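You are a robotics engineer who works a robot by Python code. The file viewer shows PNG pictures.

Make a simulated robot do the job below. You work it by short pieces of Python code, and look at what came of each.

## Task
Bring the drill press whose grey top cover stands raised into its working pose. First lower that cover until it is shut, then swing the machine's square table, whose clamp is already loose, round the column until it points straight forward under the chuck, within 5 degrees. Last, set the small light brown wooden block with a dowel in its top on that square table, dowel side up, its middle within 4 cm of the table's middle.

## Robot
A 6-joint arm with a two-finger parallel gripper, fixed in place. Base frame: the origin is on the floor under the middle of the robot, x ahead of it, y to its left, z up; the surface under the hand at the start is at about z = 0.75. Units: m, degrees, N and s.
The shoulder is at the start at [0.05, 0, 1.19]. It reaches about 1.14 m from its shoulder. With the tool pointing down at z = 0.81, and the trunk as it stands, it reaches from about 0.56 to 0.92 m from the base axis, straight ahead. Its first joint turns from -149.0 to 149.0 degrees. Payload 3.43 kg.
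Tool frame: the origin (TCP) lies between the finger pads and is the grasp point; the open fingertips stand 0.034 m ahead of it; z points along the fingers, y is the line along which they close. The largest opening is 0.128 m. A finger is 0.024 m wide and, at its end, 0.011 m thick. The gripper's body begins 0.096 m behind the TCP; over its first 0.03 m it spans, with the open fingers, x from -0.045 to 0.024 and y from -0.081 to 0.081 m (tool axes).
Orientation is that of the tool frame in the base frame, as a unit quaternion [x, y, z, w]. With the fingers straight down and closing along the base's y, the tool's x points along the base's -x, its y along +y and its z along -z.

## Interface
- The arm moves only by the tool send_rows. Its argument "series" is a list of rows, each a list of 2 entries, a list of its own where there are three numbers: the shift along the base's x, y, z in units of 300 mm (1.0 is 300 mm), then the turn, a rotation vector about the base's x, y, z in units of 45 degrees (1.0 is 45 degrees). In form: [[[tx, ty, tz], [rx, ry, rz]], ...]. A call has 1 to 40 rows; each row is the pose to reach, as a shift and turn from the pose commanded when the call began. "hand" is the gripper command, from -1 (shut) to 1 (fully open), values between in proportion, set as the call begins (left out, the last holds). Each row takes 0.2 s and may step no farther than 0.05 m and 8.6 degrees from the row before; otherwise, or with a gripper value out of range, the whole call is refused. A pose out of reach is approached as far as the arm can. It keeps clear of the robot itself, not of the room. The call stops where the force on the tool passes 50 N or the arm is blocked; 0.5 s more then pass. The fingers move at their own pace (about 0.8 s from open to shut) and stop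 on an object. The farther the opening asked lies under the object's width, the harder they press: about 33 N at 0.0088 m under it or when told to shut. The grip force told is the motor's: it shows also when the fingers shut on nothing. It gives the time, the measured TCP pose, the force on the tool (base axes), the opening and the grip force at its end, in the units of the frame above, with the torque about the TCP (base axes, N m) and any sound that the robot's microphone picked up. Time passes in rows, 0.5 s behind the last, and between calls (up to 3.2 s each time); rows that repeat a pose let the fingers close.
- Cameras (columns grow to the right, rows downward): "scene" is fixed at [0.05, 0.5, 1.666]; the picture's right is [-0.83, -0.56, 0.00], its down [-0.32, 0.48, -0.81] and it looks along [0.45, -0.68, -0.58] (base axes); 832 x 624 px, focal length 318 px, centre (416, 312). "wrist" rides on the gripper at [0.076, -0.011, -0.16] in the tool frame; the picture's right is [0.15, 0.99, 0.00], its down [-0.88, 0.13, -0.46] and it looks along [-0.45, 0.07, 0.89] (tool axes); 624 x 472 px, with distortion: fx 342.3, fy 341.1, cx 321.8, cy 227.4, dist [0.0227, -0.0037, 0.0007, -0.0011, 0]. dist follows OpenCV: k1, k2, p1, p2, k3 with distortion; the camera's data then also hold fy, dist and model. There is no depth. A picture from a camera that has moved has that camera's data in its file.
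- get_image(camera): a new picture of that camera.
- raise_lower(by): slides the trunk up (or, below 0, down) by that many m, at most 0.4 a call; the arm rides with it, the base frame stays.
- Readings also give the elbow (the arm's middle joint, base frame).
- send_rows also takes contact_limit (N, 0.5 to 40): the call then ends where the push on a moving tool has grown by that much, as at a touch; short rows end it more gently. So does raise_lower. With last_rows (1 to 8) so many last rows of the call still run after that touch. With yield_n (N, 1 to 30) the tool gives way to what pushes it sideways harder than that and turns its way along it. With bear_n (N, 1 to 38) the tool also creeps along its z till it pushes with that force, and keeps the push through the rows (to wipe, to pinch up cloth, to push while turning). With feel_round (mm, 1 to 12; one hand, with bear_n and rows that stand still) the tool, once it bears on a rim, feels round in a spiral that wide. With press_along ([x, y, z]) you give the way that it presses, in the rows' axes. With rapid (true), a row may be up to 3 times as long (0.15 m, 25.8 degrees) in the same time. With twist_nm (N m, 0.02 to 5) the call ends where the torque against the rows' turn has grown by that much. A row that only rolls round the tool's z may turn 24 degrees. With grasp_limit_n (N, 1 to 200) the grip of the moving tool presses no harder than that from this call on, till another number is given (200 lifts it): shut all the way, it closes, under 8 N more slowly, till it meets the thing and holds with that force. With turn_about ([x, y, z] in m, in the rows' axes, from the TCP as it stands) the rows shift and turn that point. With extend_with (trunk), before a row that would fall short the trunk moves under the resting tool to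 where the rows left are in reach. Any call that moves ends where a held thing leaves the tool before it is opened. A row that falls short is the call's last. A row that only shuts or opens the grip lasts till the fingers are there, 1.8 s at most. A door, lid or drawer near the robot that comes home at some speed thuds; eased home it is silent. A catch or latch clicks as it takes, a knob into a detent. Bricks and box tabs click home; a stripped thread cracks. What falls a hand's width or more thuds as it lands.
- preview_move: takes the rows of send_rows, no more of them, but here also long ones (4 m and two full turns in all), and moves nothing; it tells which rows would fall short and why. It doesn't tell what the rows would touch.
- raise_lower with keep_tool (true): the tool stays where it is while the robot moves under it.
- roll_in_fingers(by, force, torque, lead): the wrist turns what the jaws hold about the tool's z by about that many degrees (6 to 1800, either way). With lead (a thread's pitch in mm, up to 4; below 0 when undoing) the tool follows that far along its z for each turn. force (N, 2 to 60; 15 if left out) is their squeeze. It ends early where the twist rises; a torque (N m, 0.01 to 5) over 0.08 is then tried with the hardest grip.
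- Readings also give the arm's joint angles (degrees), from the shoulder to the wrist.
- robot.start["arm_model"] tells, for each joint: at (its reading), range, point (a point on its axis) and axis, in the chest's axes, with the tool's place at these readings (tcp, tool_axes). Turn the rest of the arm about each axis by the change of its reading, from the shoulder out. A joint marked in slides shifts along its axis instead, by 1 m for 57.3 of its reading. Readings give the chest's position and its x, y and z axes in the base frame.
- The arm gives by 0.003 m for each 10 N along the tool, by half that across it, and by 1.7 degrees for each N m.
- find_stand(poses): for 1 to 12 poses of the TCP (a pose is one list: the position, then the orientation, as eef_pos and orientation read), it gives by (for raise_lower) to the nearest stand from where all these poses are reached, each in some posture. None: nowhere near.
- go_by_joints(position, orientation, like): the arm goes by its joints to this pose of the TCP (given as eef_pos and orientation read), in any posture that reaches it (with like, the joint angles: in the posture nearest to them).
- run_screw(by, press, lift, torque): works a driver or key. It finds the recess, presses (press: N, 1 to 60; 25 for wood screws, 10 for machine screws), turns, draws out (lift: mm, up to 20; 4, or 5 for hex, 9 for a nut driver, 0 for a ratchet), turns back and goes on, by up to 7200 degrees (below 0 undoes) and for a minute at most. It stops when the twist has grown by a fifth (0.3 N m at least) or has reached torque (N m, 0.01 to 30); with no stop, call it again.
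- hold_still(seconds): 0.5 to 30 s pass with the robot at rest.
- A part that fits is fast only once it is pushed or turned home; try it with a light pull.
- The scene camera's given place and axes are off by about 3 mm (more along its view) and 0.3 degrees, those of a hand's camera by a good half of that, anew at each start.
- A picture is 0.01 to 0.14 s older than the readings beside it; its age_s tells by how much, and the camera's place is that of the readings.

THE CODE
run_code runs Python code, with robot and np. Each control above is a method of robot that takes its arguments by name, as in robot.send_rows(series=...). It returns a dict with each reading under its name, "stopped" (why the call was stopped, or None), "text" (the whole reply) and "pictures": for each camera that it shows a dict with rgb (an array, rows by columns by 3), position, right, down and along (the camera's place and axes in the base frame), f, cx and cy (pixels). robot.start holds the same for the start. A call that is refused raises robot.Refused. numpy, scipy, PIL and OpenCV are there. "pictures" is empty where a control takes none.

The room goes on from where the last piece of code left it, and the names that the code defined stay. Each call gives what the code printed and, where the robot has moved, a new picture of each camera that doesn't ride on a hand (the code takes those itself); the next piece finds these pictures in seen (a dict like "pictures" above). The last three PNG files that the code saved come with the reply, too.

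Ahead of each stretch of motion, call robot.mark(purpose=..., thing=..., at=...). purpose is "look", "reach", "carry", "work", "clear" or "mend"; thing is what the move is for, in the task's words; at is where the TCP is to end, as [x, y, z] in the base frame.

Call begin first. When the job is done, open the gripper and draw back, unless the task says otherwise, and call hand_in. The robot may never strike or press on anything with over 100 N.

Request:
begin()

```text
The code runs in /workdir/runs/start0.
time: 0.0
eef_pos: [0.7389, -0.3587, 1.1142]
orientation: [-0.001, 1.0, 0.001, 0.0]
ft_force: [-0.5, -0.2, -0.2]
wrist_torque: [-0.01, -0.01, -0.01]
finger_gap: 0.128
grip_force: 0.0
joint angles: [27.5, 102.4, 0.0, 15.7, 0.0, -102.4, -27.5]
elbow: [0.6524, -0.3108, 1.3403]
trunk travel left (down, up): [-0.665, 0.045]
chest position: [0.0008, 0.0003, 1.189]
chest axes: [[1.0, 0.0, 0.0001], [0.0, 1.0, 0.0], [-0.0001, 0.0, 1.0]]
at 0 s; pictures: scene
```

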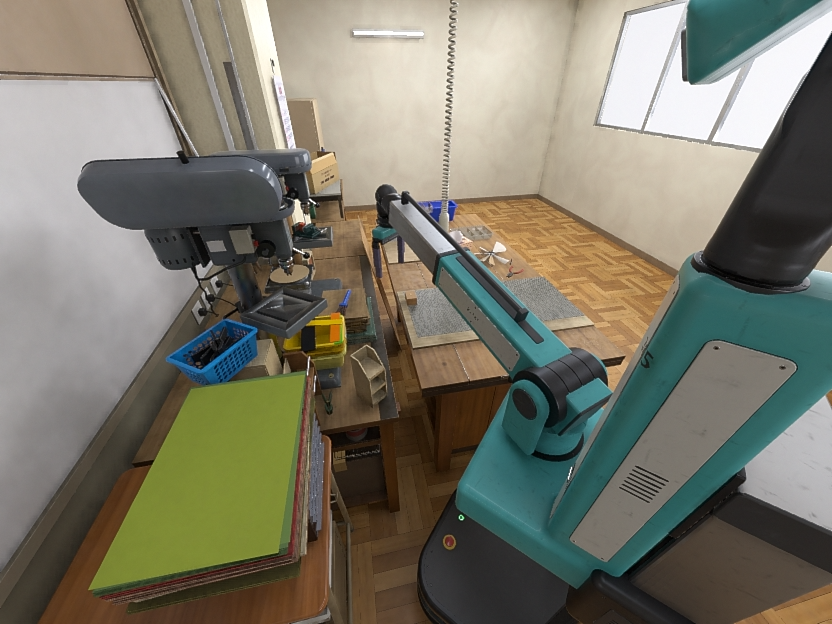

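```python
from PIL import Image
import json
print({k:(v if k not in('pictures',) else None) for k,v in robot.start.items()})
s=robot.get_image(camera='scene'); w=robot.get_image(camera='wrist')
print(s.keys())
S0=s['pictures']['scene']; W0=w['pictures']['wrist']
print({k:v for k,v in S0.items() if k!='rgb'});print({k:v for k,v in W0.items() if k!='rgb'})
Image.fromarray(S0['rgb']).crop((60,120,460,440)).resize((1600,1280),Image.LANCZOS).save('s0.png')
Image.fromarray(W0['rgb']).resize((1248,944),Image.LANCZOS).save('w0.png')
```

```text
{'stopped': None, 'text': 'time: 0.0\neef_pos: [0.7389, -0.3587, 1.1142]\norientation: [-0.001, 1.0, 0.001, 0.0]\nft_force: [-0.5, -0.2, -0.2]\nwrist_torque: [-0.01, -0.01, -0.01]\nfinger_gap: 0.128\ngrip_force: 0.0\njoint angles: [27.5, 102.4, 0.0, 15.7, 0.0, -102.4, -27.5]\nelbow: [0.6524, -0.3108, 1.3403]\ntrunk travel left (down, up): [-0.665, 0.045]\nchest position: [0.0008, 0.0003, 1.189]\nchest axes: [[1.0, 0.0, 0.0001], [0.0, 1.0, 0.0], [-0.0001, 0.0, 1.0]]', 'time': 0.0, 'eef_pos': [0.7389, -0.3587, 1.1142], 'orientation': [-0.001, 1.0, 0.001, 0.0], 'ft_force': [-0.5, -0.2, -0.2], 'wrist_torque': [-0.01, -0.01, -0.01], 'finger_gap': 0.128, 'grip_force': 0.0, 'joint angles': [27.5, 102.4, 0.0, 15.7, 0.0, -102.4, -27.5], 'elbow': [0.6524, -0.3108, 1.3403], 'trunk travel left (down, up)': [-0.665, 0.045], 'chest position': [0.0008, 0.0003, 1.189], 'chest axes': [[1.0, 0.0, 0.0001], [0.0, 1.0, 0.0], [-0.0001, 0.0, 1.0]], 'pictures': None, 'arm_model': {'at': [27.46, 102.4, 0.0, 15.74, 0.0, -102.4, -27.46], 'range': [[-147.0, 147.0], [38.0, 138.0], [0.0, 0.0], [0.0, 22.0], [-164.0, 164.0], [-115.0, 115.0], [-172.0, 172.0]], 'point': [[0.0501, 0.0, -0.1298], [0.0501, 0.0, 0.0002], [0.3967, -0.1801, 0.086], [0.6521, -0.3128, 0.1493], [0.6521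, -0.3128, 0.1493], [0.7388, -0.3579, 0.1708], [0.7388, -0.3579, 0.1058]], 'axis': [[-0.0001, 0.0, -1.0], [-0.4611, -0.8873, 0.0], [0.0, 0.0, 0.0], [0.8667, -0.4503, 0.2147], [0.8667, -0.4503, 0.2147], [-0.4611, -0.8873, 0.0001], [0.0, -0.0001, -1.0]], 'slides': [False, False, False, True, False, False, False], 'tcp': [0.7388, -0.3579, -0.0752], 'tool_axes': [[-1.0, 0.0, 0.0], [0.0, 1.0, -0.0001], [0.0, -0.0001, -1.0]]}}
dict_keys(['stopped', 'text', 'taken', 'pictures'])
{'position': array([0.05 , 0.5  , 1.666]), 'right': array([-0.8313, -0.5558,  0.    ]), 'down': array([-0.3234,  0.4837, -0.8133]), 'along': array([ 0.452 , -0.6761, -0.5819]), 'f': 317.6, 'cx': 416.0, 'cy': 312.0, 'age_s': 0.023}
{'position': array([ 0.6637, -0.3674,  1.2732]), 'right': array([-0.1465,  0.9892,  0.001 ]), 'down': array([0.881 , 0.1301, 0.455 ]), 'along': array([ 0.45  ,  0.0676, -0.8905]), 'f': 342.3, 'cx': 321.8, 'cy': 227.4, 'fy': 341.1, 'dist': array([ 0.0227, -0.0037,  0.0007, -0.0011,  0.    ]), 'model': 'radial', 'age_s': 0.028}
at 0 s; pictures: s0.png, w0.png
```

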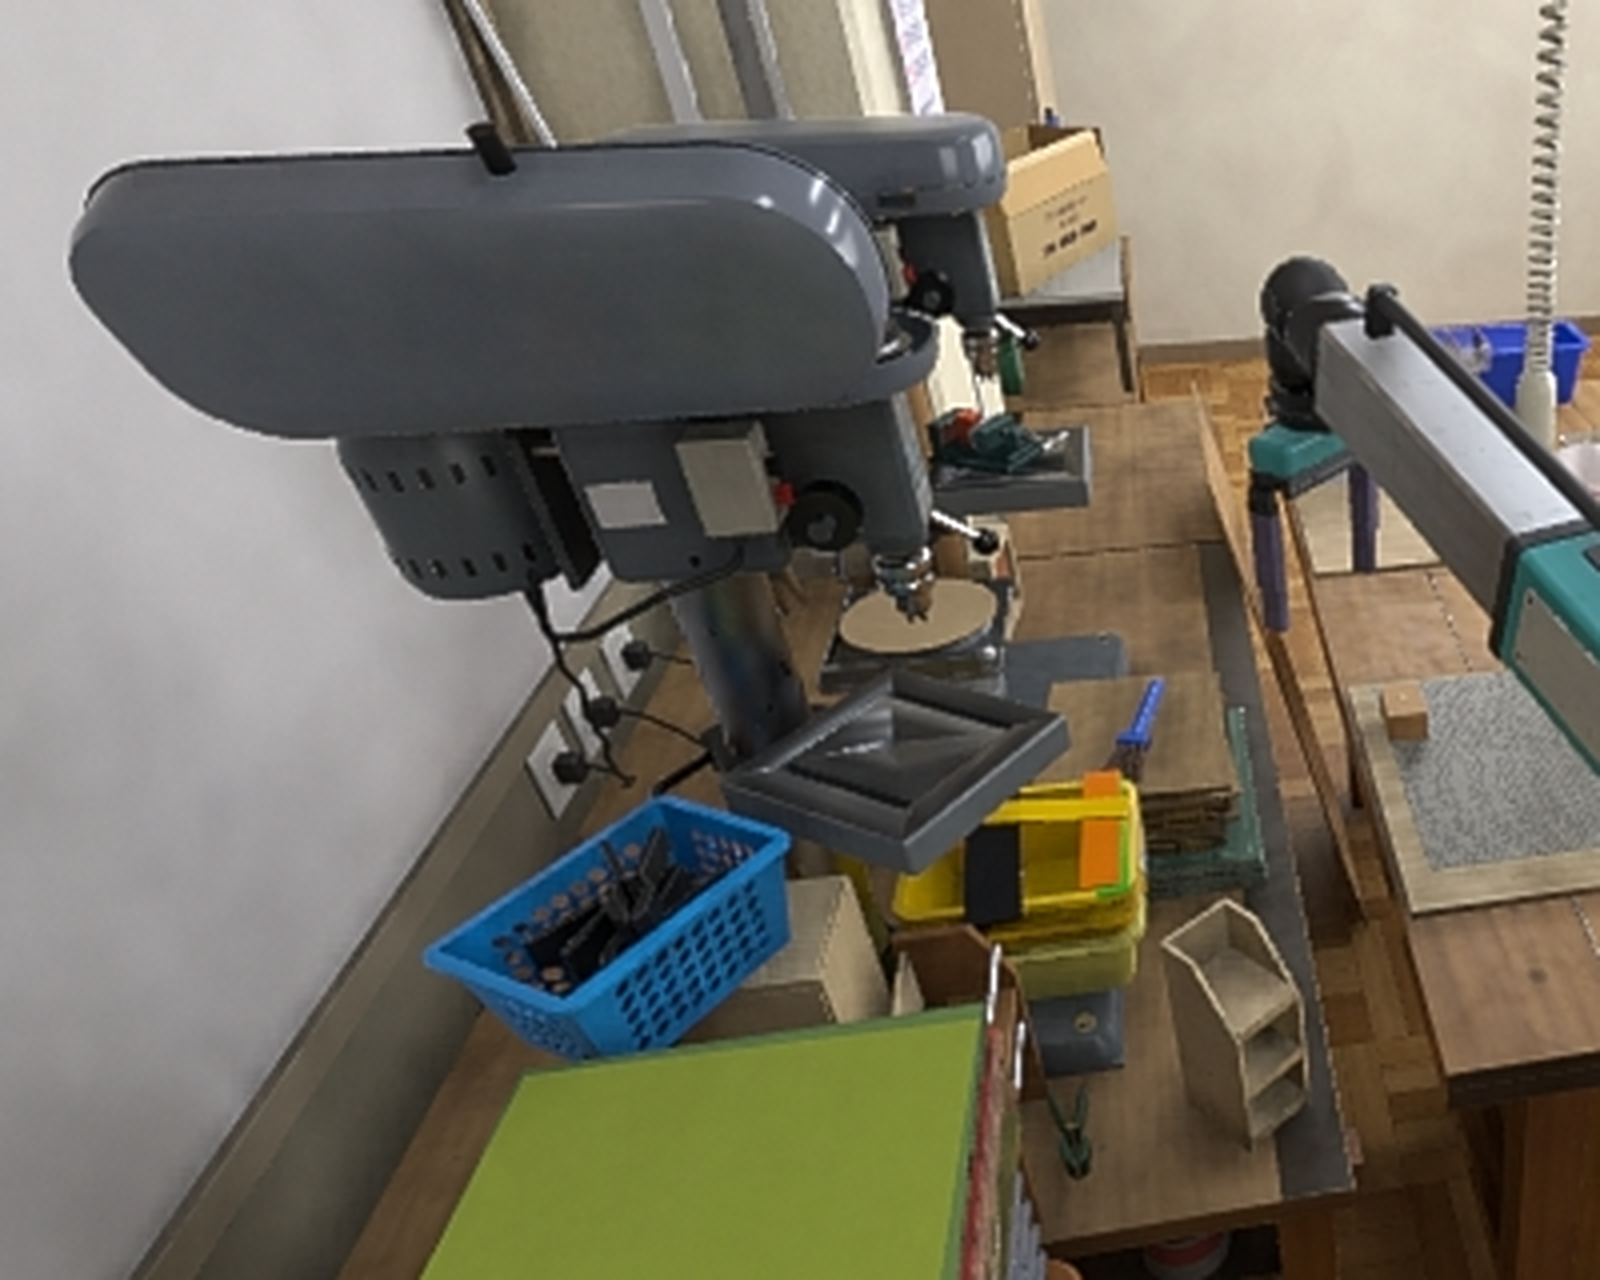

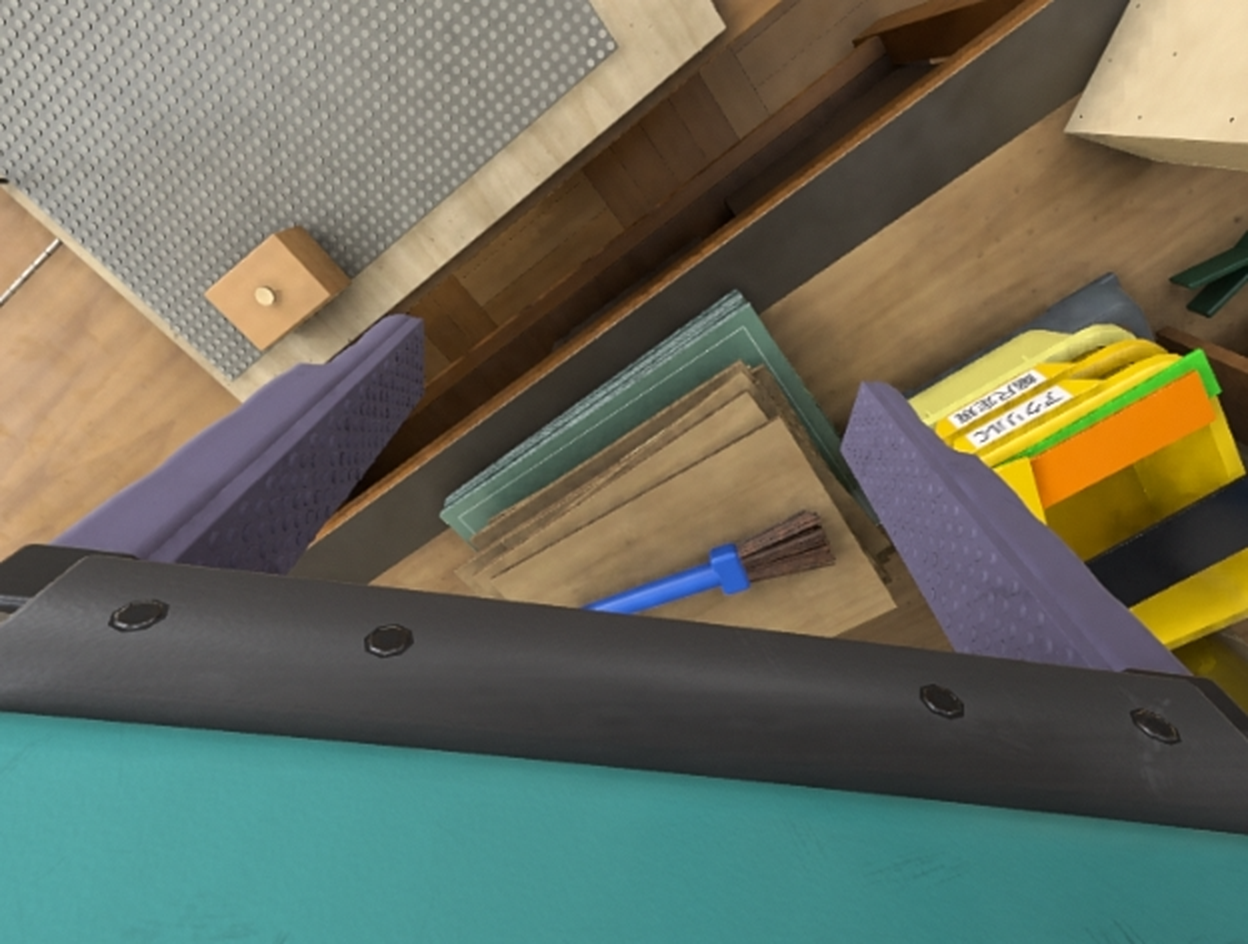

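```python
import cv2
from PIL import ImageDraw
from scipy.spatial.transform import Rotation as R
np.set_printoptions(precision=4,suppress=True)
def ray(P,u,v):
    if 'dist' in P:
        K=np.array([[P['f'],0,P['cx']],[0,P['fy'],P['cy']],[0,0,1]])
        x,y=cv2.undistortPoints(np.array([[[u,v]]],float),K,np.array(P['dist']))[0,0]
    else:
        x,y=(u-P['cx'])/P['f'],(v-P['cy'])/P['f']
    d=np.array(P['along'])+x*np.array(P['right'])+y*np.array(P['down'])
    return np.array(P['position']),d/np.linalg.norm(d)
def onz(P,u,v,z):
    o,d=ray(P,u,v); return o+d*(z-o[2])/d[2]
def proj(P,X):
    X=np.atleast_2d(X)-P['position']
    c=np.stack([X@P['right'],X@P['down'],X@P['along']],1)
    if 'dist' in P:
        K=np.array([[P['f'],0,P['cx']],[0,P['fy'],P['cy']],[0,0,1]])
        return cv2.projectPoints(c,np.zeros(3),np.zeros(3),K,np.array(P['dist']))[0][:,0]
    return c[:,:2]/c[:,2:]*P['f']+[P['cx'],P['cy']]
def tri(*obs):
    A=np.zeros((3,3));b=np.zeros(3);rs=[]
    for P,u,v in obs:
        o,d=ray(P,u,v);M=np.eye(3)-np.outer(d,d);A+=M;b+=M@o;rs.append((M,o))
    X=np.linalg.solve(A,b)
    return X,[round(float(np.linalg.norm(M@(X-o))),4) for M,o in rs]
def zoom(img,box,k,name,step=10,gain=1.0):
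    if isinstance(img,dict): img=img['rgb']
    a=np.clip(255*(np.asarray(img,float)/255)**(1/gain),0,255).astype(np.uint8)
    x0,y0,x1,y1=box
    im=Image.fromarray(a).crop(box).resize(((x1-x0)*k,(y1-y0)*k),Image.BICUBIC)
    d=ImageDraw.Draw(im)
    for x in range(-(-x0//step)*step,x1,step):
        X=(x-x0+.5)*k; d.line([X,0,X,8],fill='red'); d.text((X+2,8),str(x),fill='red')
        for y in range(-(-y0//step)*step,y1,step):
            Y=(y-y0+.5)*k; d.ellipse([X-1,Y-1,X+1,Y+1],fill='red')
    for y in range(-(-y0//step)*step,y1,step):
        Y=(y-y0+.5)*k; d.line([0,Y,8,Y],fill='red'); d.text((10,Y-5),str(y),fill='red')
    im.save(name); return im
def avg(cam,n=8):
    ps=[robot.get_image(camera=cam)['pictures'][cam] for _ in range(n)]
    P=dict(ps[-1]); P['rgb']=np.mean([p['rgb'] for p in ps],0).round().astype(np.uint8); return P
S0=avg('scene');W0=avg('wrist')
zoom(S0,(200,230,350,360),9,'a.png',gain=1.4)
zoom(S0,(70,135,340,290),6,'b.png',gain=1.4)
zoom(S0,(280,260,460,430),7,'c.png',gain=1.2)
print(tri((S0,410.5,294),(W0,132,148)))
```

```text
(array([ 0.8137, -0.5964,  0.8203]), [0.0018, 0.0018])
at 0 s; pictures: a.png, b.png, c.png
```

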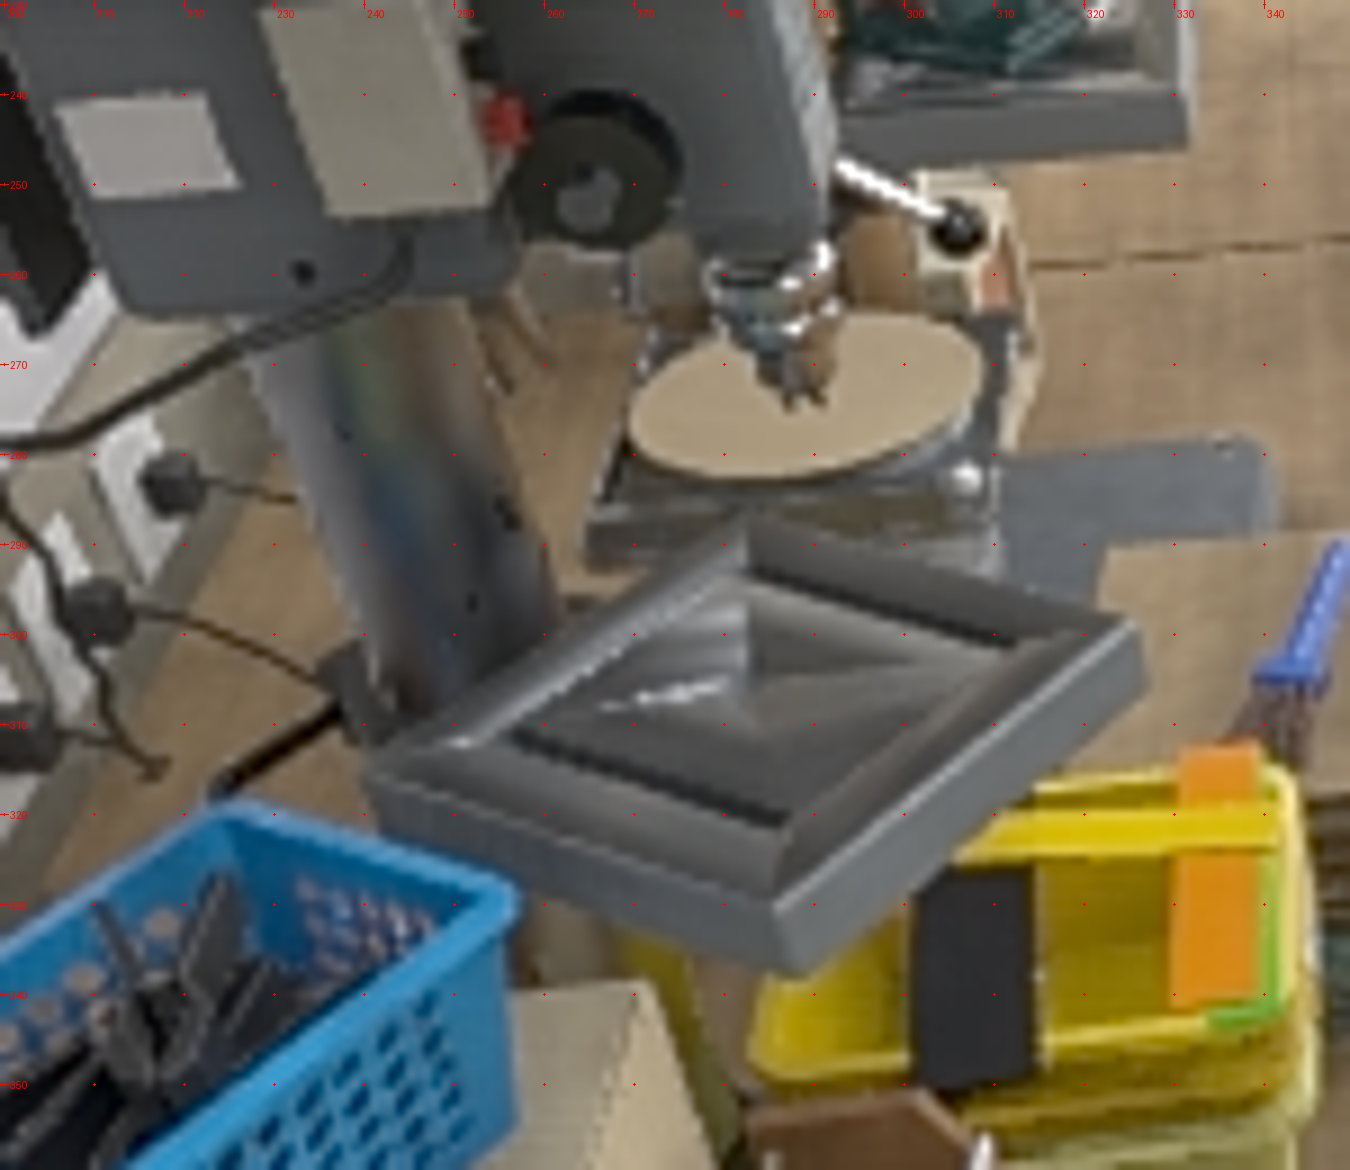

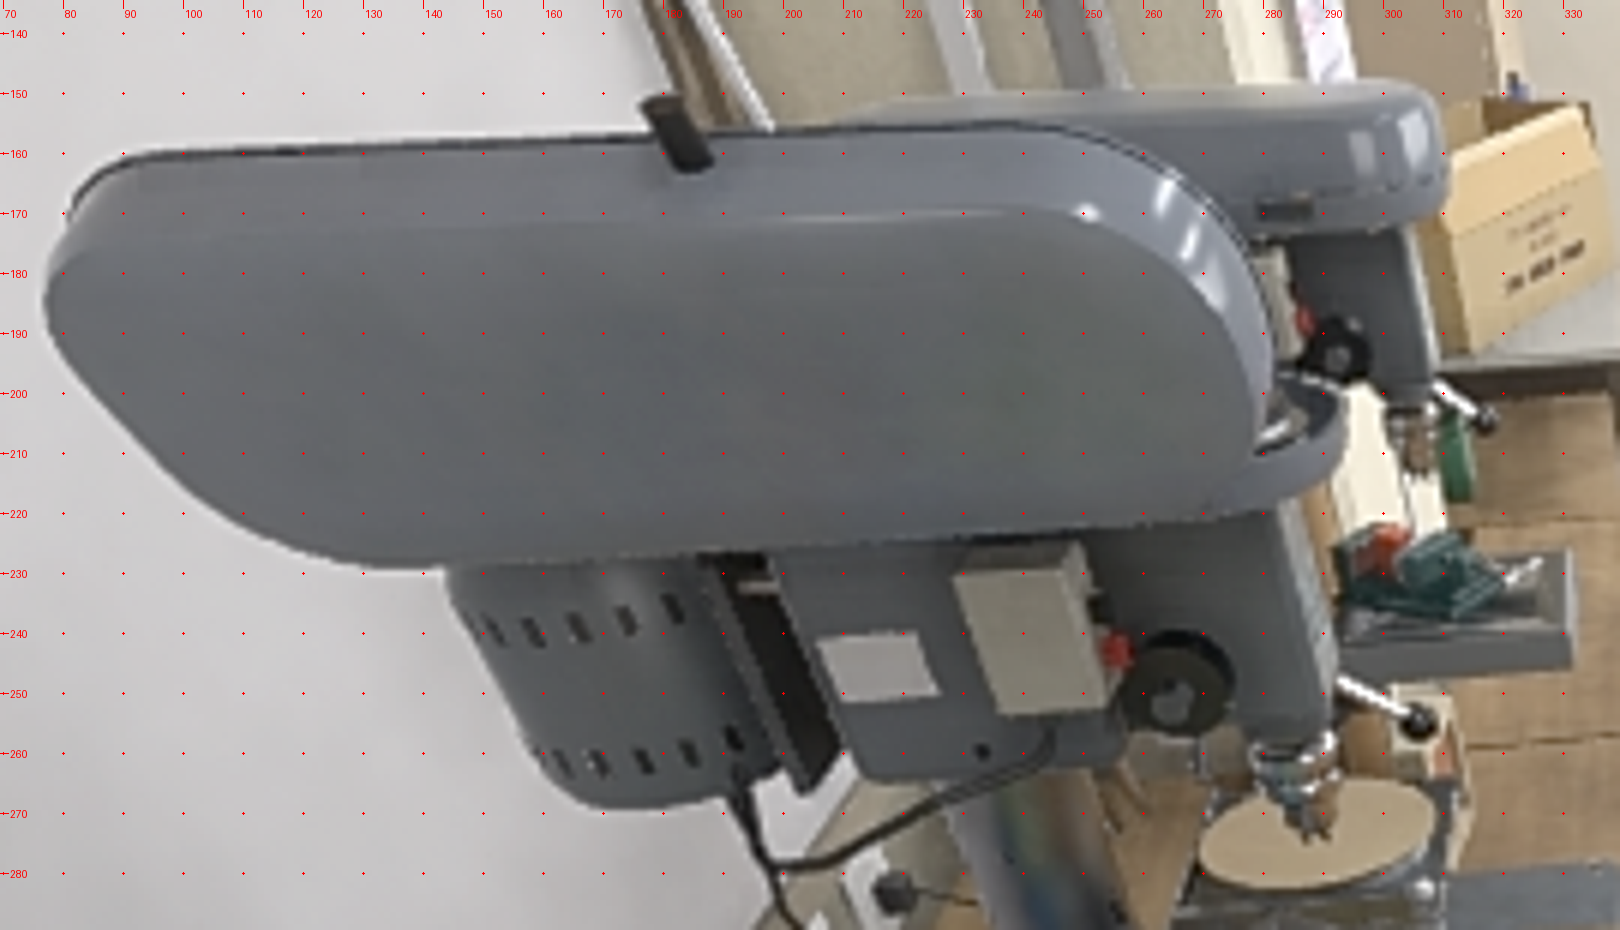

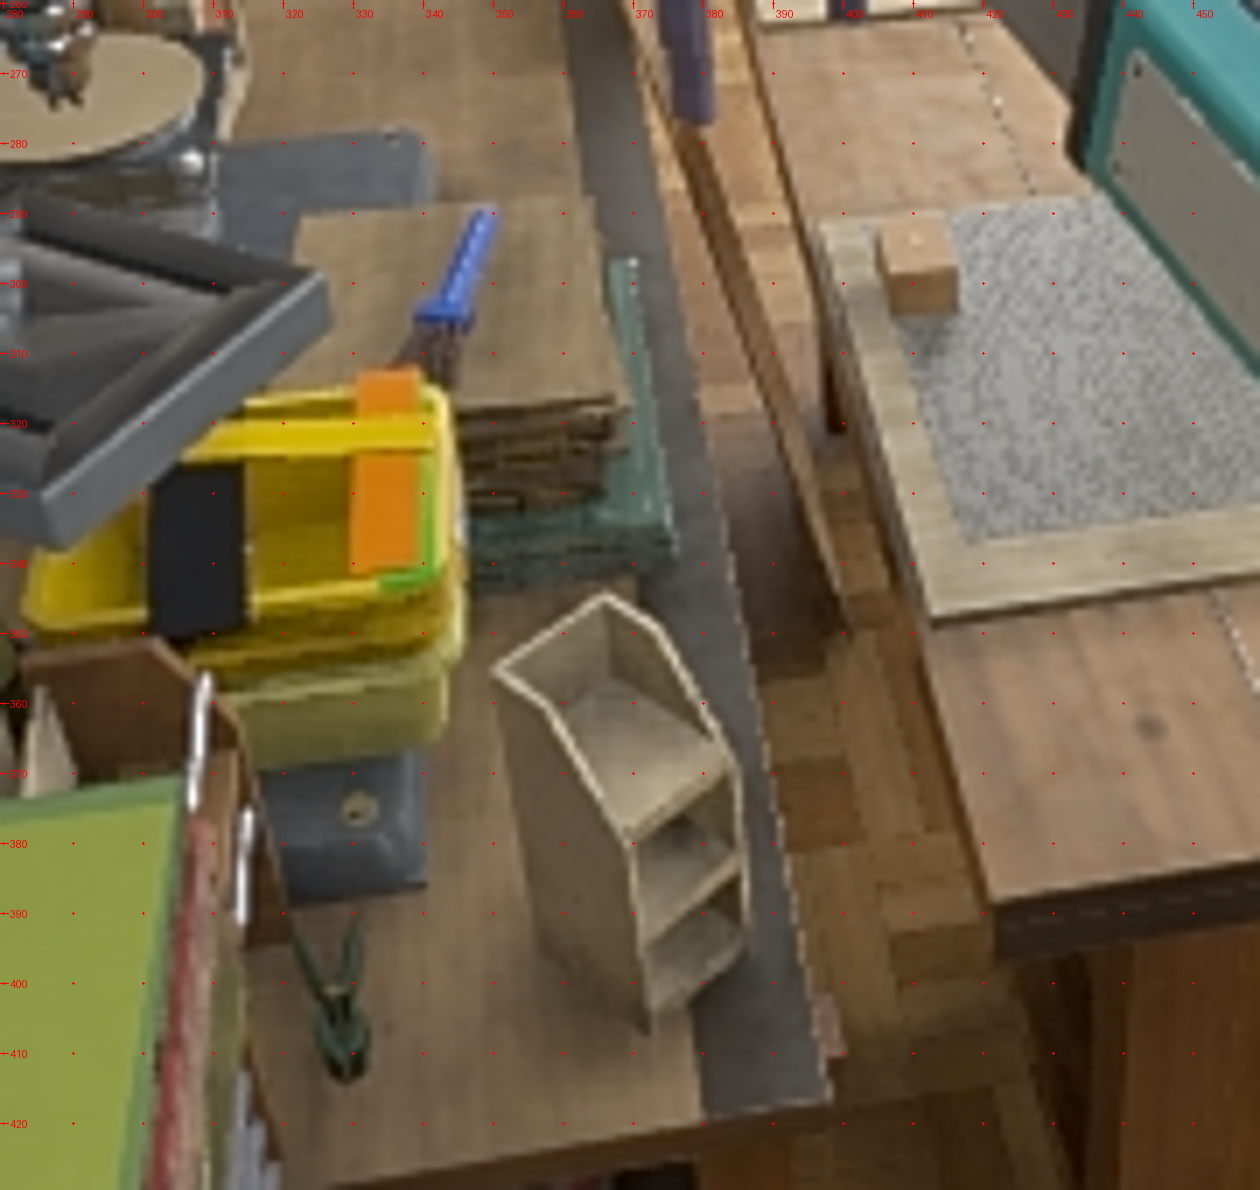

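```python
def ang(v): return np.degrees(np.arctan2(v[1],v[0]))
a=onz(S0,360.5,262,.75);b=onz(S0,379,419,.75);print('bench edge',a,b,ang(a-b))
a=onz(W0,370/2,582/2,.75);b=onz(W0,1080/2,97/2,.75);print('bench edge w',a,b,ang(a-b))
a=onz(S0,100,159.8,1.5);b=onz(S0,235,154.8,1.5);print('cover edge',a,b,ang(b-a))
a=onz(S0,145,229,1.3);b=onz(S0,250,222.5,1.3);print('cover low edge',a,b,ang(b-a))
print('base corner',tri((S0,340,385),(W0,1113/2,274/2)))
print('orange',tri((S0,339,341),(W0,1197/2,371/2)),tri((S0,339,312.3),(W0,1031/2,459/2)))
print('organizer',tri((S0,365.7,344.5),(W0,1066/2,131/2)))
print('board corner',tri((S0,412.5,347.5),(W0,724/2,27/2)))
print('sheet corner',tri((S0,417.5,337),(W0,617/2,46/2)))
tc=[(240.3,315),(286,330),(325.5,299),(282,287)]
for z in (1.0,1.05,1.1):
    p=np.array([onz(S0,*c,z) for c in tc]);print(z,p,p.mean(0),[ (round(np.linalg.norm(p[i]-p[i-1]),3),round(ang(p[i]-p[i-1]),1)) for i in range(4)])
    print(' col',onz(S0,251,303,z))
for z in (1.1,1.15,1.2): print('chuck',onz(S0,288.5,274,z))
print('base',onz(S0,340,386,.75),onz(S0,320,389,.75), 'base2', onz(S0,341,281,.78))
```

```text
bench edge [ 1.3582 -0.8222  0.75  ] [0.5208 0.0201 0.75  ] -45.16770832483361
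bench edge w [ 1.0993 -0.5628  0.75  ] [ 0.6174 -0.0773  0.75  ] -45.21357180698053
cover edge [1.2889 0.1934 1.5   ] [ 1.055  -0.0542  1.5   ] -133.36936309496144
cover low edge [1.2845 0.1747 1.3   ] [ 1.0645 -0.0416  1.3   ] -135.49414759896968
base corner (array([ 0.7257, -0.0083,  0.7619]), [0.0021, 0.0021])
orange (array([ 0.748 , -0.0584,  0.9289]), [0.0024, 0.0024]) (array([ 0.807 , -0.1425,  0.9707]), [0.0163, 0.0163])
organizer (array([ 0.6661, -0.1374,  0.8893]), [0.0263, 0.0263])
board corner (array([ 0.6154, -0.3224,  0.7688]), [0.0018, 0.0018])
sheet corner (array([ 0.6345, -0.3875,  0.7717]), [0.0008, 0.0008])
1.0 [[ 1.0766  0.0888  1.    ]
 [ 0.8708  0.0533  1.    ]
 [ 0.9024 -0.1525  1.    ]
 [ 1.1151 -0.1169  1.    ]] [ 0.9912 -0.0318  1.    ] [(np.float64(0.209), np.float64(100.6)), (np.float64(0.209), np.float64(-170.2)), (np.float64(0.208), np.float64(-81.3)), (np.float64(0.216), np.float64(9.5))]
 col [1.1143 0.022  1.    ]
1.05 [[ 0.9996  0.1196  1.05  ]
 [ 0.8092  0.0869  1.05  ]
 [ 0.8384 -0.1036  1.05  ]
 [ 1.0351 -0.0706  1.05  ]] [0.9205 0.0081 1.05  ] [(np.float64(0.193), np.float64(100.6)), (np.float64(0.193), np.float64(-170.2)), (np.float64(0.193), np.float64(-81.3)), (np.float64(0.199), np.float64(9.5))]
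 col [1.0344 0.0579 1.05  ]
1.1 [[ 0.9225  0.1505  1.1   ]
 [ 0.7475  0.1204  1.1   ]
 [ 0.7744 -0.0546  1.1   ]
 [ 0.9551 -0.0242  1.1   ]] [0.8499 0.048  1.1   ] [(np.float64(0.178), np.float64(100.6)), (np.float64(0.178), np.float64(-170.2)), (np.float64(0.177), np.float64(-81.3)), (np.float64(0.183), np.float64(9.5))]
 col [0.9545 0.0938 1.1   ]
chuck [ 1.0129 -0.0967  1.1   ]
chuck [ 0.9279 -0.044   1.15  ]
chuck [0.8428 0.0087 1.2   ]
base [ 0.7335 -0.0111  0.75  ] [0.7847 0.0405 0.75  ] base2 [ 1.2487 -0.5439  0.78  ]
at 0 s; pictures: none, as the robot has not moved
```

```python
from scipy.optimize import least_squares
from scipy.spatial.transform import Slerp, RotationSpline
from scipy.interpolate import CubicSpline, PchipInterpolator
AM=robot.start['arm_model']
def fk(q,chest=np.array([0.0008,0.0003,1.189]),allp=False):
    Rm=np.eye(3);t=np.zeros(3);pts=[]
    for i in range(7):
        ax=np.array(AM['axis'][i]);p=np.array(AM['point'][i]);d=q[i]-AM['at'][i]
        if AM['slides'][i]: t=t+Rm@ax*d/57.3
        elif np.linalg.norm(ax)>0:
            r=R.from_rotvec(ax*np.radians(d)).as_matrix(); t=t+Rm@(p-r@p); Rm=Rm@r
        pts.append(Rm@p+t+chest)
    P=Rm@np.array(AM['tcp'])+t+chest; M=Rm@np.array(AM['tool_axes']).T
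    return (P,M,pts) if allp else (P,M)
def ik(p,rot,q0,chest=np.array([0.0008,0.0003,1.189])):
    def f(q):
        P,M=fk(q,chest); return np.r_[(P-p)*5,(R.from_matrix(M)*rot.inv()).as_rotvec(),q[2]]
    return least_squares(f,q0).x
def toolR(yaw,pitch,roll=0):
    # pitch: degrees below horizontal; roll 0: camera below the hand
    return R.from_euler('z',yaw,degrees=True)*R.from_euler('y',90+pitch,degrees=True)*R.from_euler('z',roll,degrees=True)
cur={'p':np.array(robot.start['eef_pos']),'r':R.from_quat(robot.start['orientation']),'q':np.array(robot.start['joint angles'])}
def path(wps,v=0.035,w=6.5,ease=True,start=None):
    p0,r0=start or (cur['p'],cur['r'])
    ps=np.array([p0]+[np.array(a,float) for a,b in wps]); rs=R.concatenate([r0]+[b for a,b in wps])
    seg=[max(np.linalg.norm(ps[i+1]-ps[i])/v,np.degrees((rs[i+1]*rs[i].inv()).magnitude())/w,1e-3) for i in range(len(ps)-1)]
    t=np.r_[0,np.cumsum(seg)]
    fp=PchipInterpolator(t,ps); fr=Slerp(t,rs)
    n=max(2,int(np.ceil(t[-1]))+(2 if ease else 0))
    wt=np.ones(n)
    if ease and n>=5: wt[[0,-1]]=.35; wt[[1,-2]]=.75
    s=np.minimum(np.cumsum(wt)/wt.sum()*t[-1],t[-1])
    return [(fp(x),fr(x)) for x in s]
def rows(poses):
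    return [[((p-cur['p'])/.3).tolist(),(np.degrees((r*cur['r'].inv()).as_rotvec())/45).tolist()] for p,r in poses]
def check(poses,every=1):
    q=cur['q']
    for i,(p,r) in enumerate(poses):
        q=ik(p,r,q,cur.get('chest',np.array([0.0008,0.0003,1.189])))
        if i%every==0 or i==len(poses)-1: print(i,p.round(3),q.round(1))
    return q
def go(poses,**kw):
    res=robot.send_rows(series=rows(poses),**kw)
    print(res['text'])
    mp=np.array(res['eef_pos']);mr=R.from_quat(res['orientation'])
    if res['stopped'] or 'yield_n' in kw or 'bear_n' in kw: cur['p'],cur['r']=mp,mr
    else: cur['p'],cur['r']=np.array(poses[-1][0]),poses[-1][1]
    cur['q']=np.array(res['joint angles']);cur['chest']=np.array(res['chest position'])
    print('err',mp-poses[-1][0],np.degrees((mr*poses[-1][1].inv()).as_rotvec()))
    return res
F=np.array([np.cos(np.radians(-135.2)),np.sin(np.radians(-135.2)),0]);L=np.array([np.cos(np.radians(-45.2)),np.sin(np.radians(-45.2)),0]);Z=np.array([0,0,1.])
def m(X): return np.array([X@F,X@L,X[2]])
def wd(f,l,z): return f*F+l*L+z*Z
def onL(P,u,v,l):
    o,d=ray(P,u,v); return o+d*(l-o@L)/(d@L)
for l in(.61,.64,.67):
    print(l,'tray tip',m(onL(S0,293,202,l)),'chuck',m(onL(S0,288.5,274,l)),'tab',m(onL(S0,185,161,l-.07)),'cover front',m(onL(S0,281.5,193,l-.08)))
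print(m(cur['p']))
P1=path([([0.70,-0.25,1.31],toolR(45,30))])
check(P1,2);print(robot.preview_move(series=rows(P1))['text'])
```

```text
0.61 tray tip [-0.5492  0.61    1.4052] chuck [-0.6095  0.61    1.1885] tab [-0.747   0.54    1.5272] cover front [-0.5574  0.53    1.4506]
0.64 tray tip [-0.5545  0.64    1.3968] chuck [-0.6167  0.64    1.1731] tab [-0.7596  0.57    1.5224] cover front [-0.5634  0.56    1.443 ]
0.67 tray tip [-0.5597  0.67    1.3884] chuck [-0.6238  0.67    1.1577] tab [-0.7721  0.6     1.5175] cover front [-0.5694  0.59    1.4354]
[-0.2715  0.7752  1.1142]
0 [ 0.738 -0.356  1.12 ] [  27.9  102.9   -0.    15.4    1.5 -101.9  -28.8]
2 [ 0.732 -0.34   1.148] [ 29.4 105.3   0.   13.9   8.9 -99.2 -34.6]
4 [ 0.726 -0.322  1.18 ] [ 31.4 107.5  -0.   12.4  18.1 -96.8 -41.4]
6 [ 0.719 -0.304  1.212] [ 33.5 109.2  -0.   11.2  28.  -95.2 -48.4]
8 [ 0.713 -0.287  1.244] [ 35.6 110.3   0.   10.3  38.3 -94.5 -55.3]
10 [ 0.707 -0.269  1.276] [ 37.4 110.8   0.    9.7  48.8 -94.5 -62. ]
12 [ 0.701 -0.253  1.304] [ 38.6 110.9  -0.    9.5  58.  -95.  -67.8]
13 [ 0.7  -0.25  1.31] [ 38.8 110.9  -0.    9.4  59.8 -95.2 -68.9]
every row is in reach
at 0 s; pictures: scene
```

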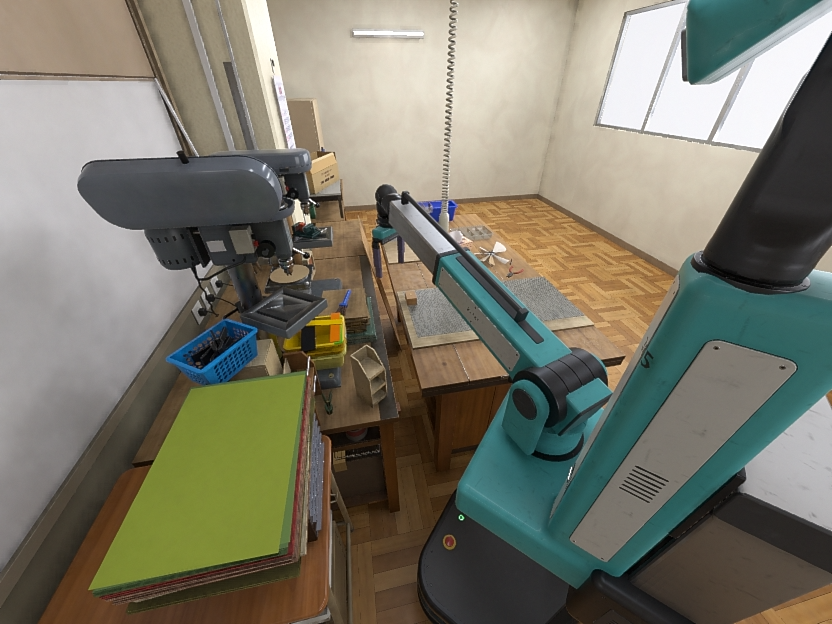

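```python
zoom(S0,(380,150,560,310),8,'a.png')
for px in [(421,388),(624,356),(478,214),(386,262)]:
    print(px,m(onz(S0,*px,.755)))
o,d=ray(S0,444,215)
for s in(1,1.3,1.6,1.9,2.2):print(s,o+d*s,m(o+d*s))
zoom(S0,(400,0,500,130),9,'b.png')
```

```text
(421, 388) [-0.2183  0.4531  0.755 ]
(624, 356) [0.6392 0.4592 0.755 ]
(478, 214) [0.6628 2.26   0.755 ]
(386, 262) [-0.2262  1.4994  0.755 ]
1 [ 0.505  -0.3318  1.3482] [-0.1246  0.5913  1.3482]
1.3 [ 0.6416 -0.5814  1.2528] [-0.0456  0.8646  1.2528]
1.6 [ 0.7781 -0.8309  1.1575] [0.0334 1.1378 1.1575]
1.9 [ 0.9146 -1.0804  1.0621] [0.1124 1.4111 1.0621]
2.2 [ 1.0511 -1.33    0.9668] [0.1913 1.6844 0.9668]
at 0 s; pictures: a.png, b.png
```

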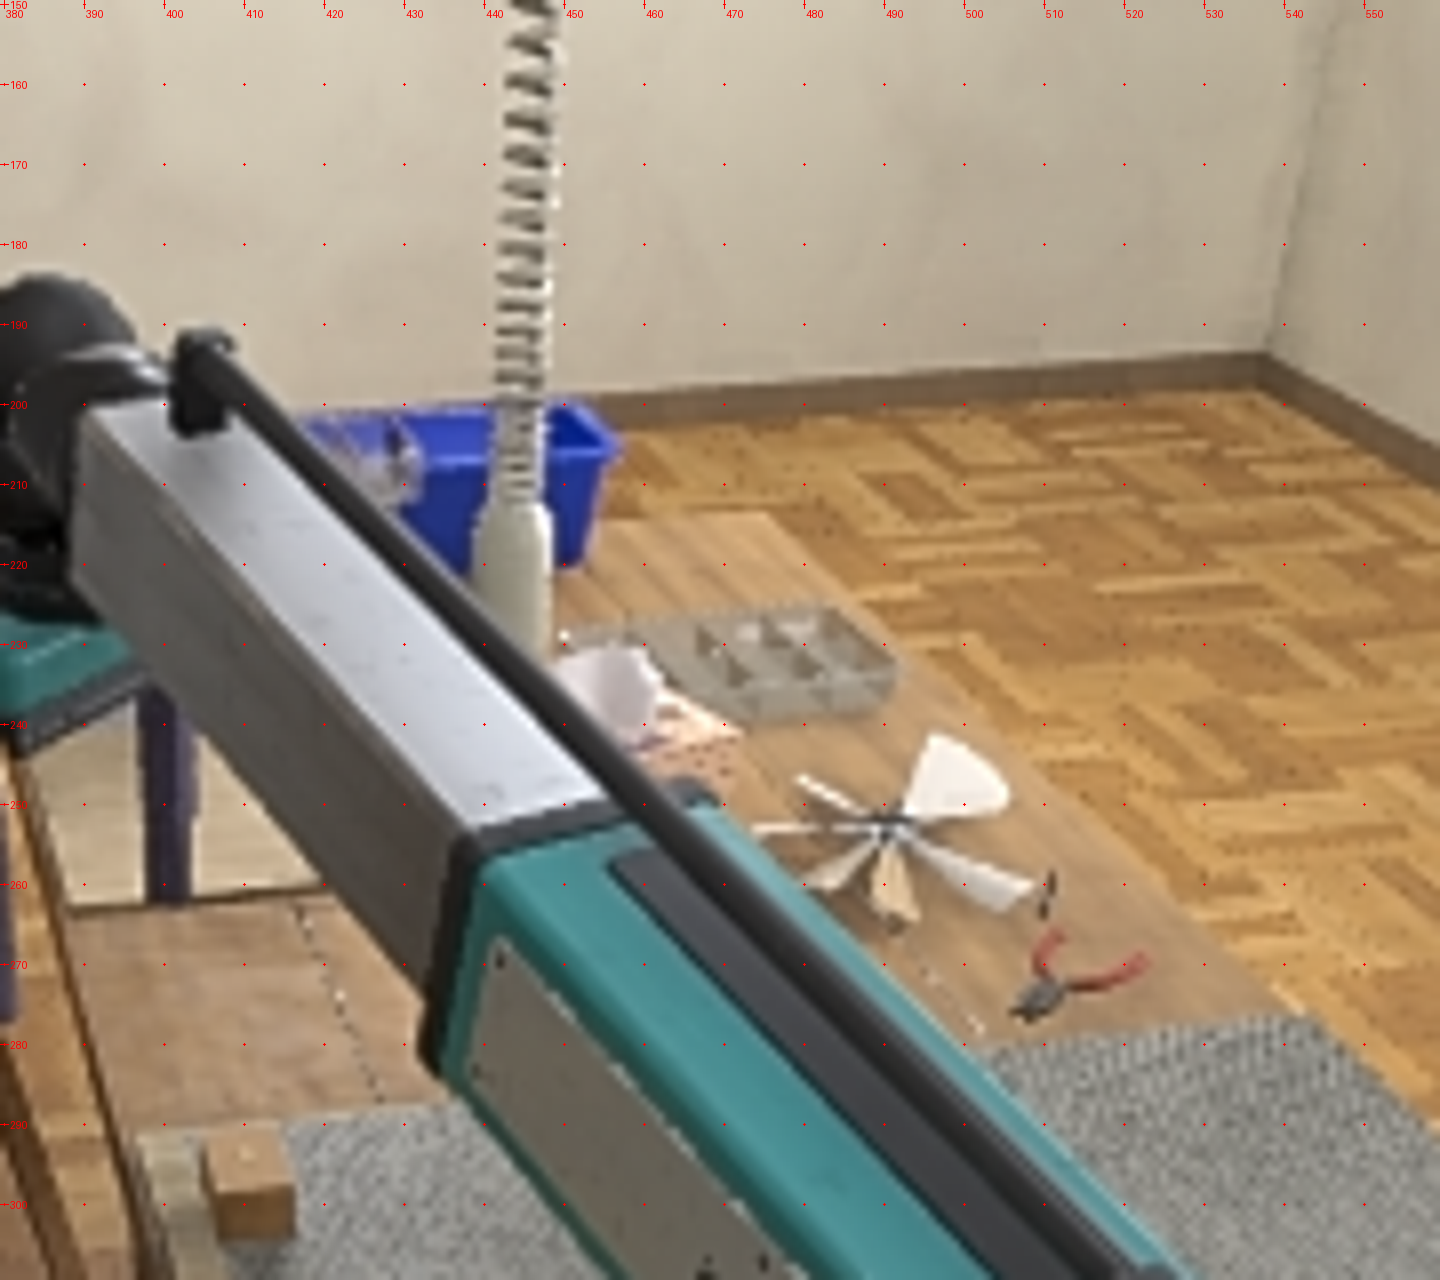

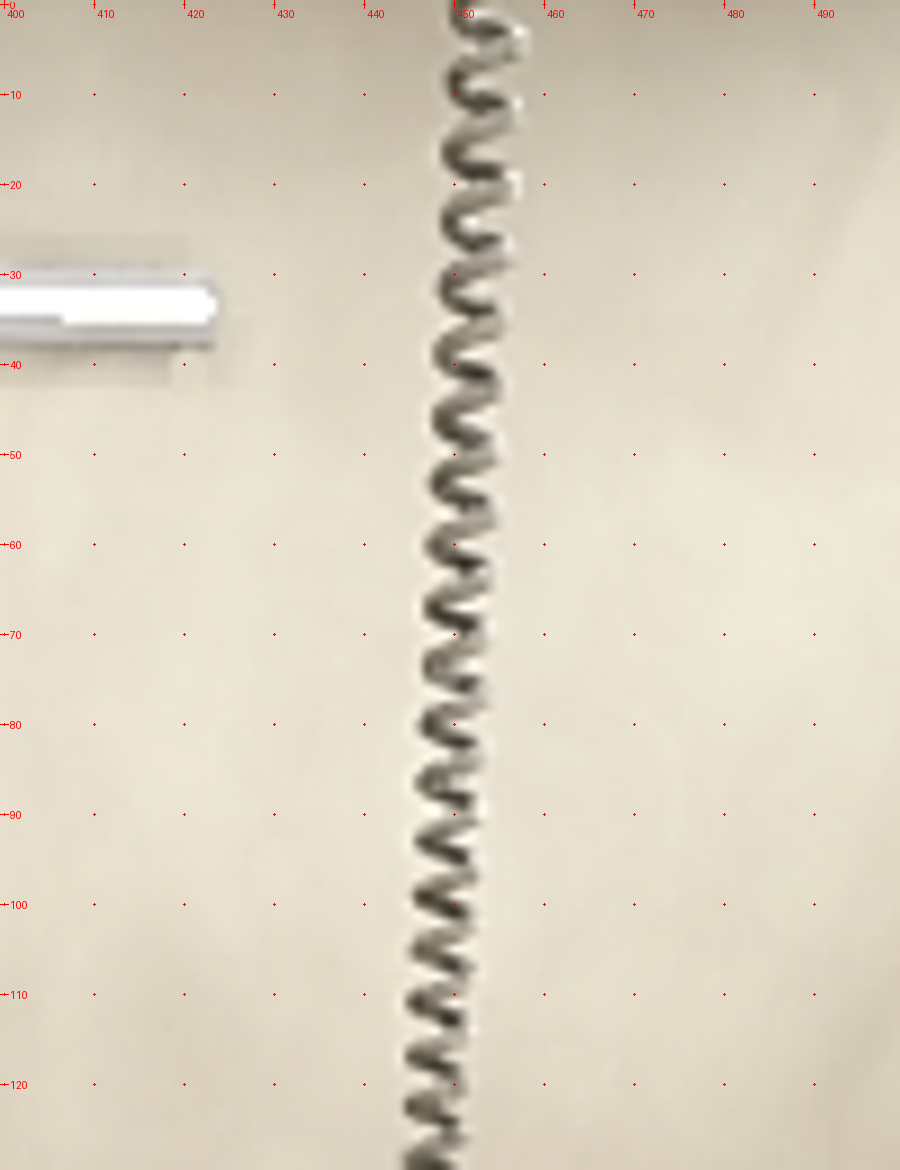

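```python
tgt=wd(-0.37,0.67,1.32)
robot.mark(purpose='reach',thing='grey top cover',at=tgt.tolist())
r=go(path([(tgt,toolR(44.8,26))]))
W1=avg('wrist');S1=avg('scene')
zoom(W1,(0,0,624,400),2,'a.png',step=40,gain=1.2)
Image.fromarray(W1['rgb'][::-1,::-1]).resize((1248,944),Image.LANCZOS).save('b.png')
```

```text
time: 3.2
eef_pos: [0.733, -0.214, 1.32]
orientation: [-0.321, 0.786, 0.201, 0.488]
ft_force: [0.0, 0.0, 0.2]
wrist_torque: [-0.02, 0.01, 0.01]
finger_gap: 0.128
grip_force: 0.0
joint angles: [35.1, 110.3, 0.0, 9.5, 61.9, -90.0, -67.2]
elbow: [0.4981, -0.3155, 1.3916]
joints allow a turn about the tool's z of: [240.0, -100.0]
trunk travel left (down, up): [-0.665, 0.045]
chest position: [0.0008, 0.0002, 1.189]
chest axes: [[1.0, 0.0, 0.0001], [0.0, 1.0, 0.0001], [-0.0001, -0.0001, 1.0]]
err [-0.0016  0.0007  0.    ] [-0.0791  0.2983 -0.2744]
at 3 s; pictures: scene, a.png, b.png
```

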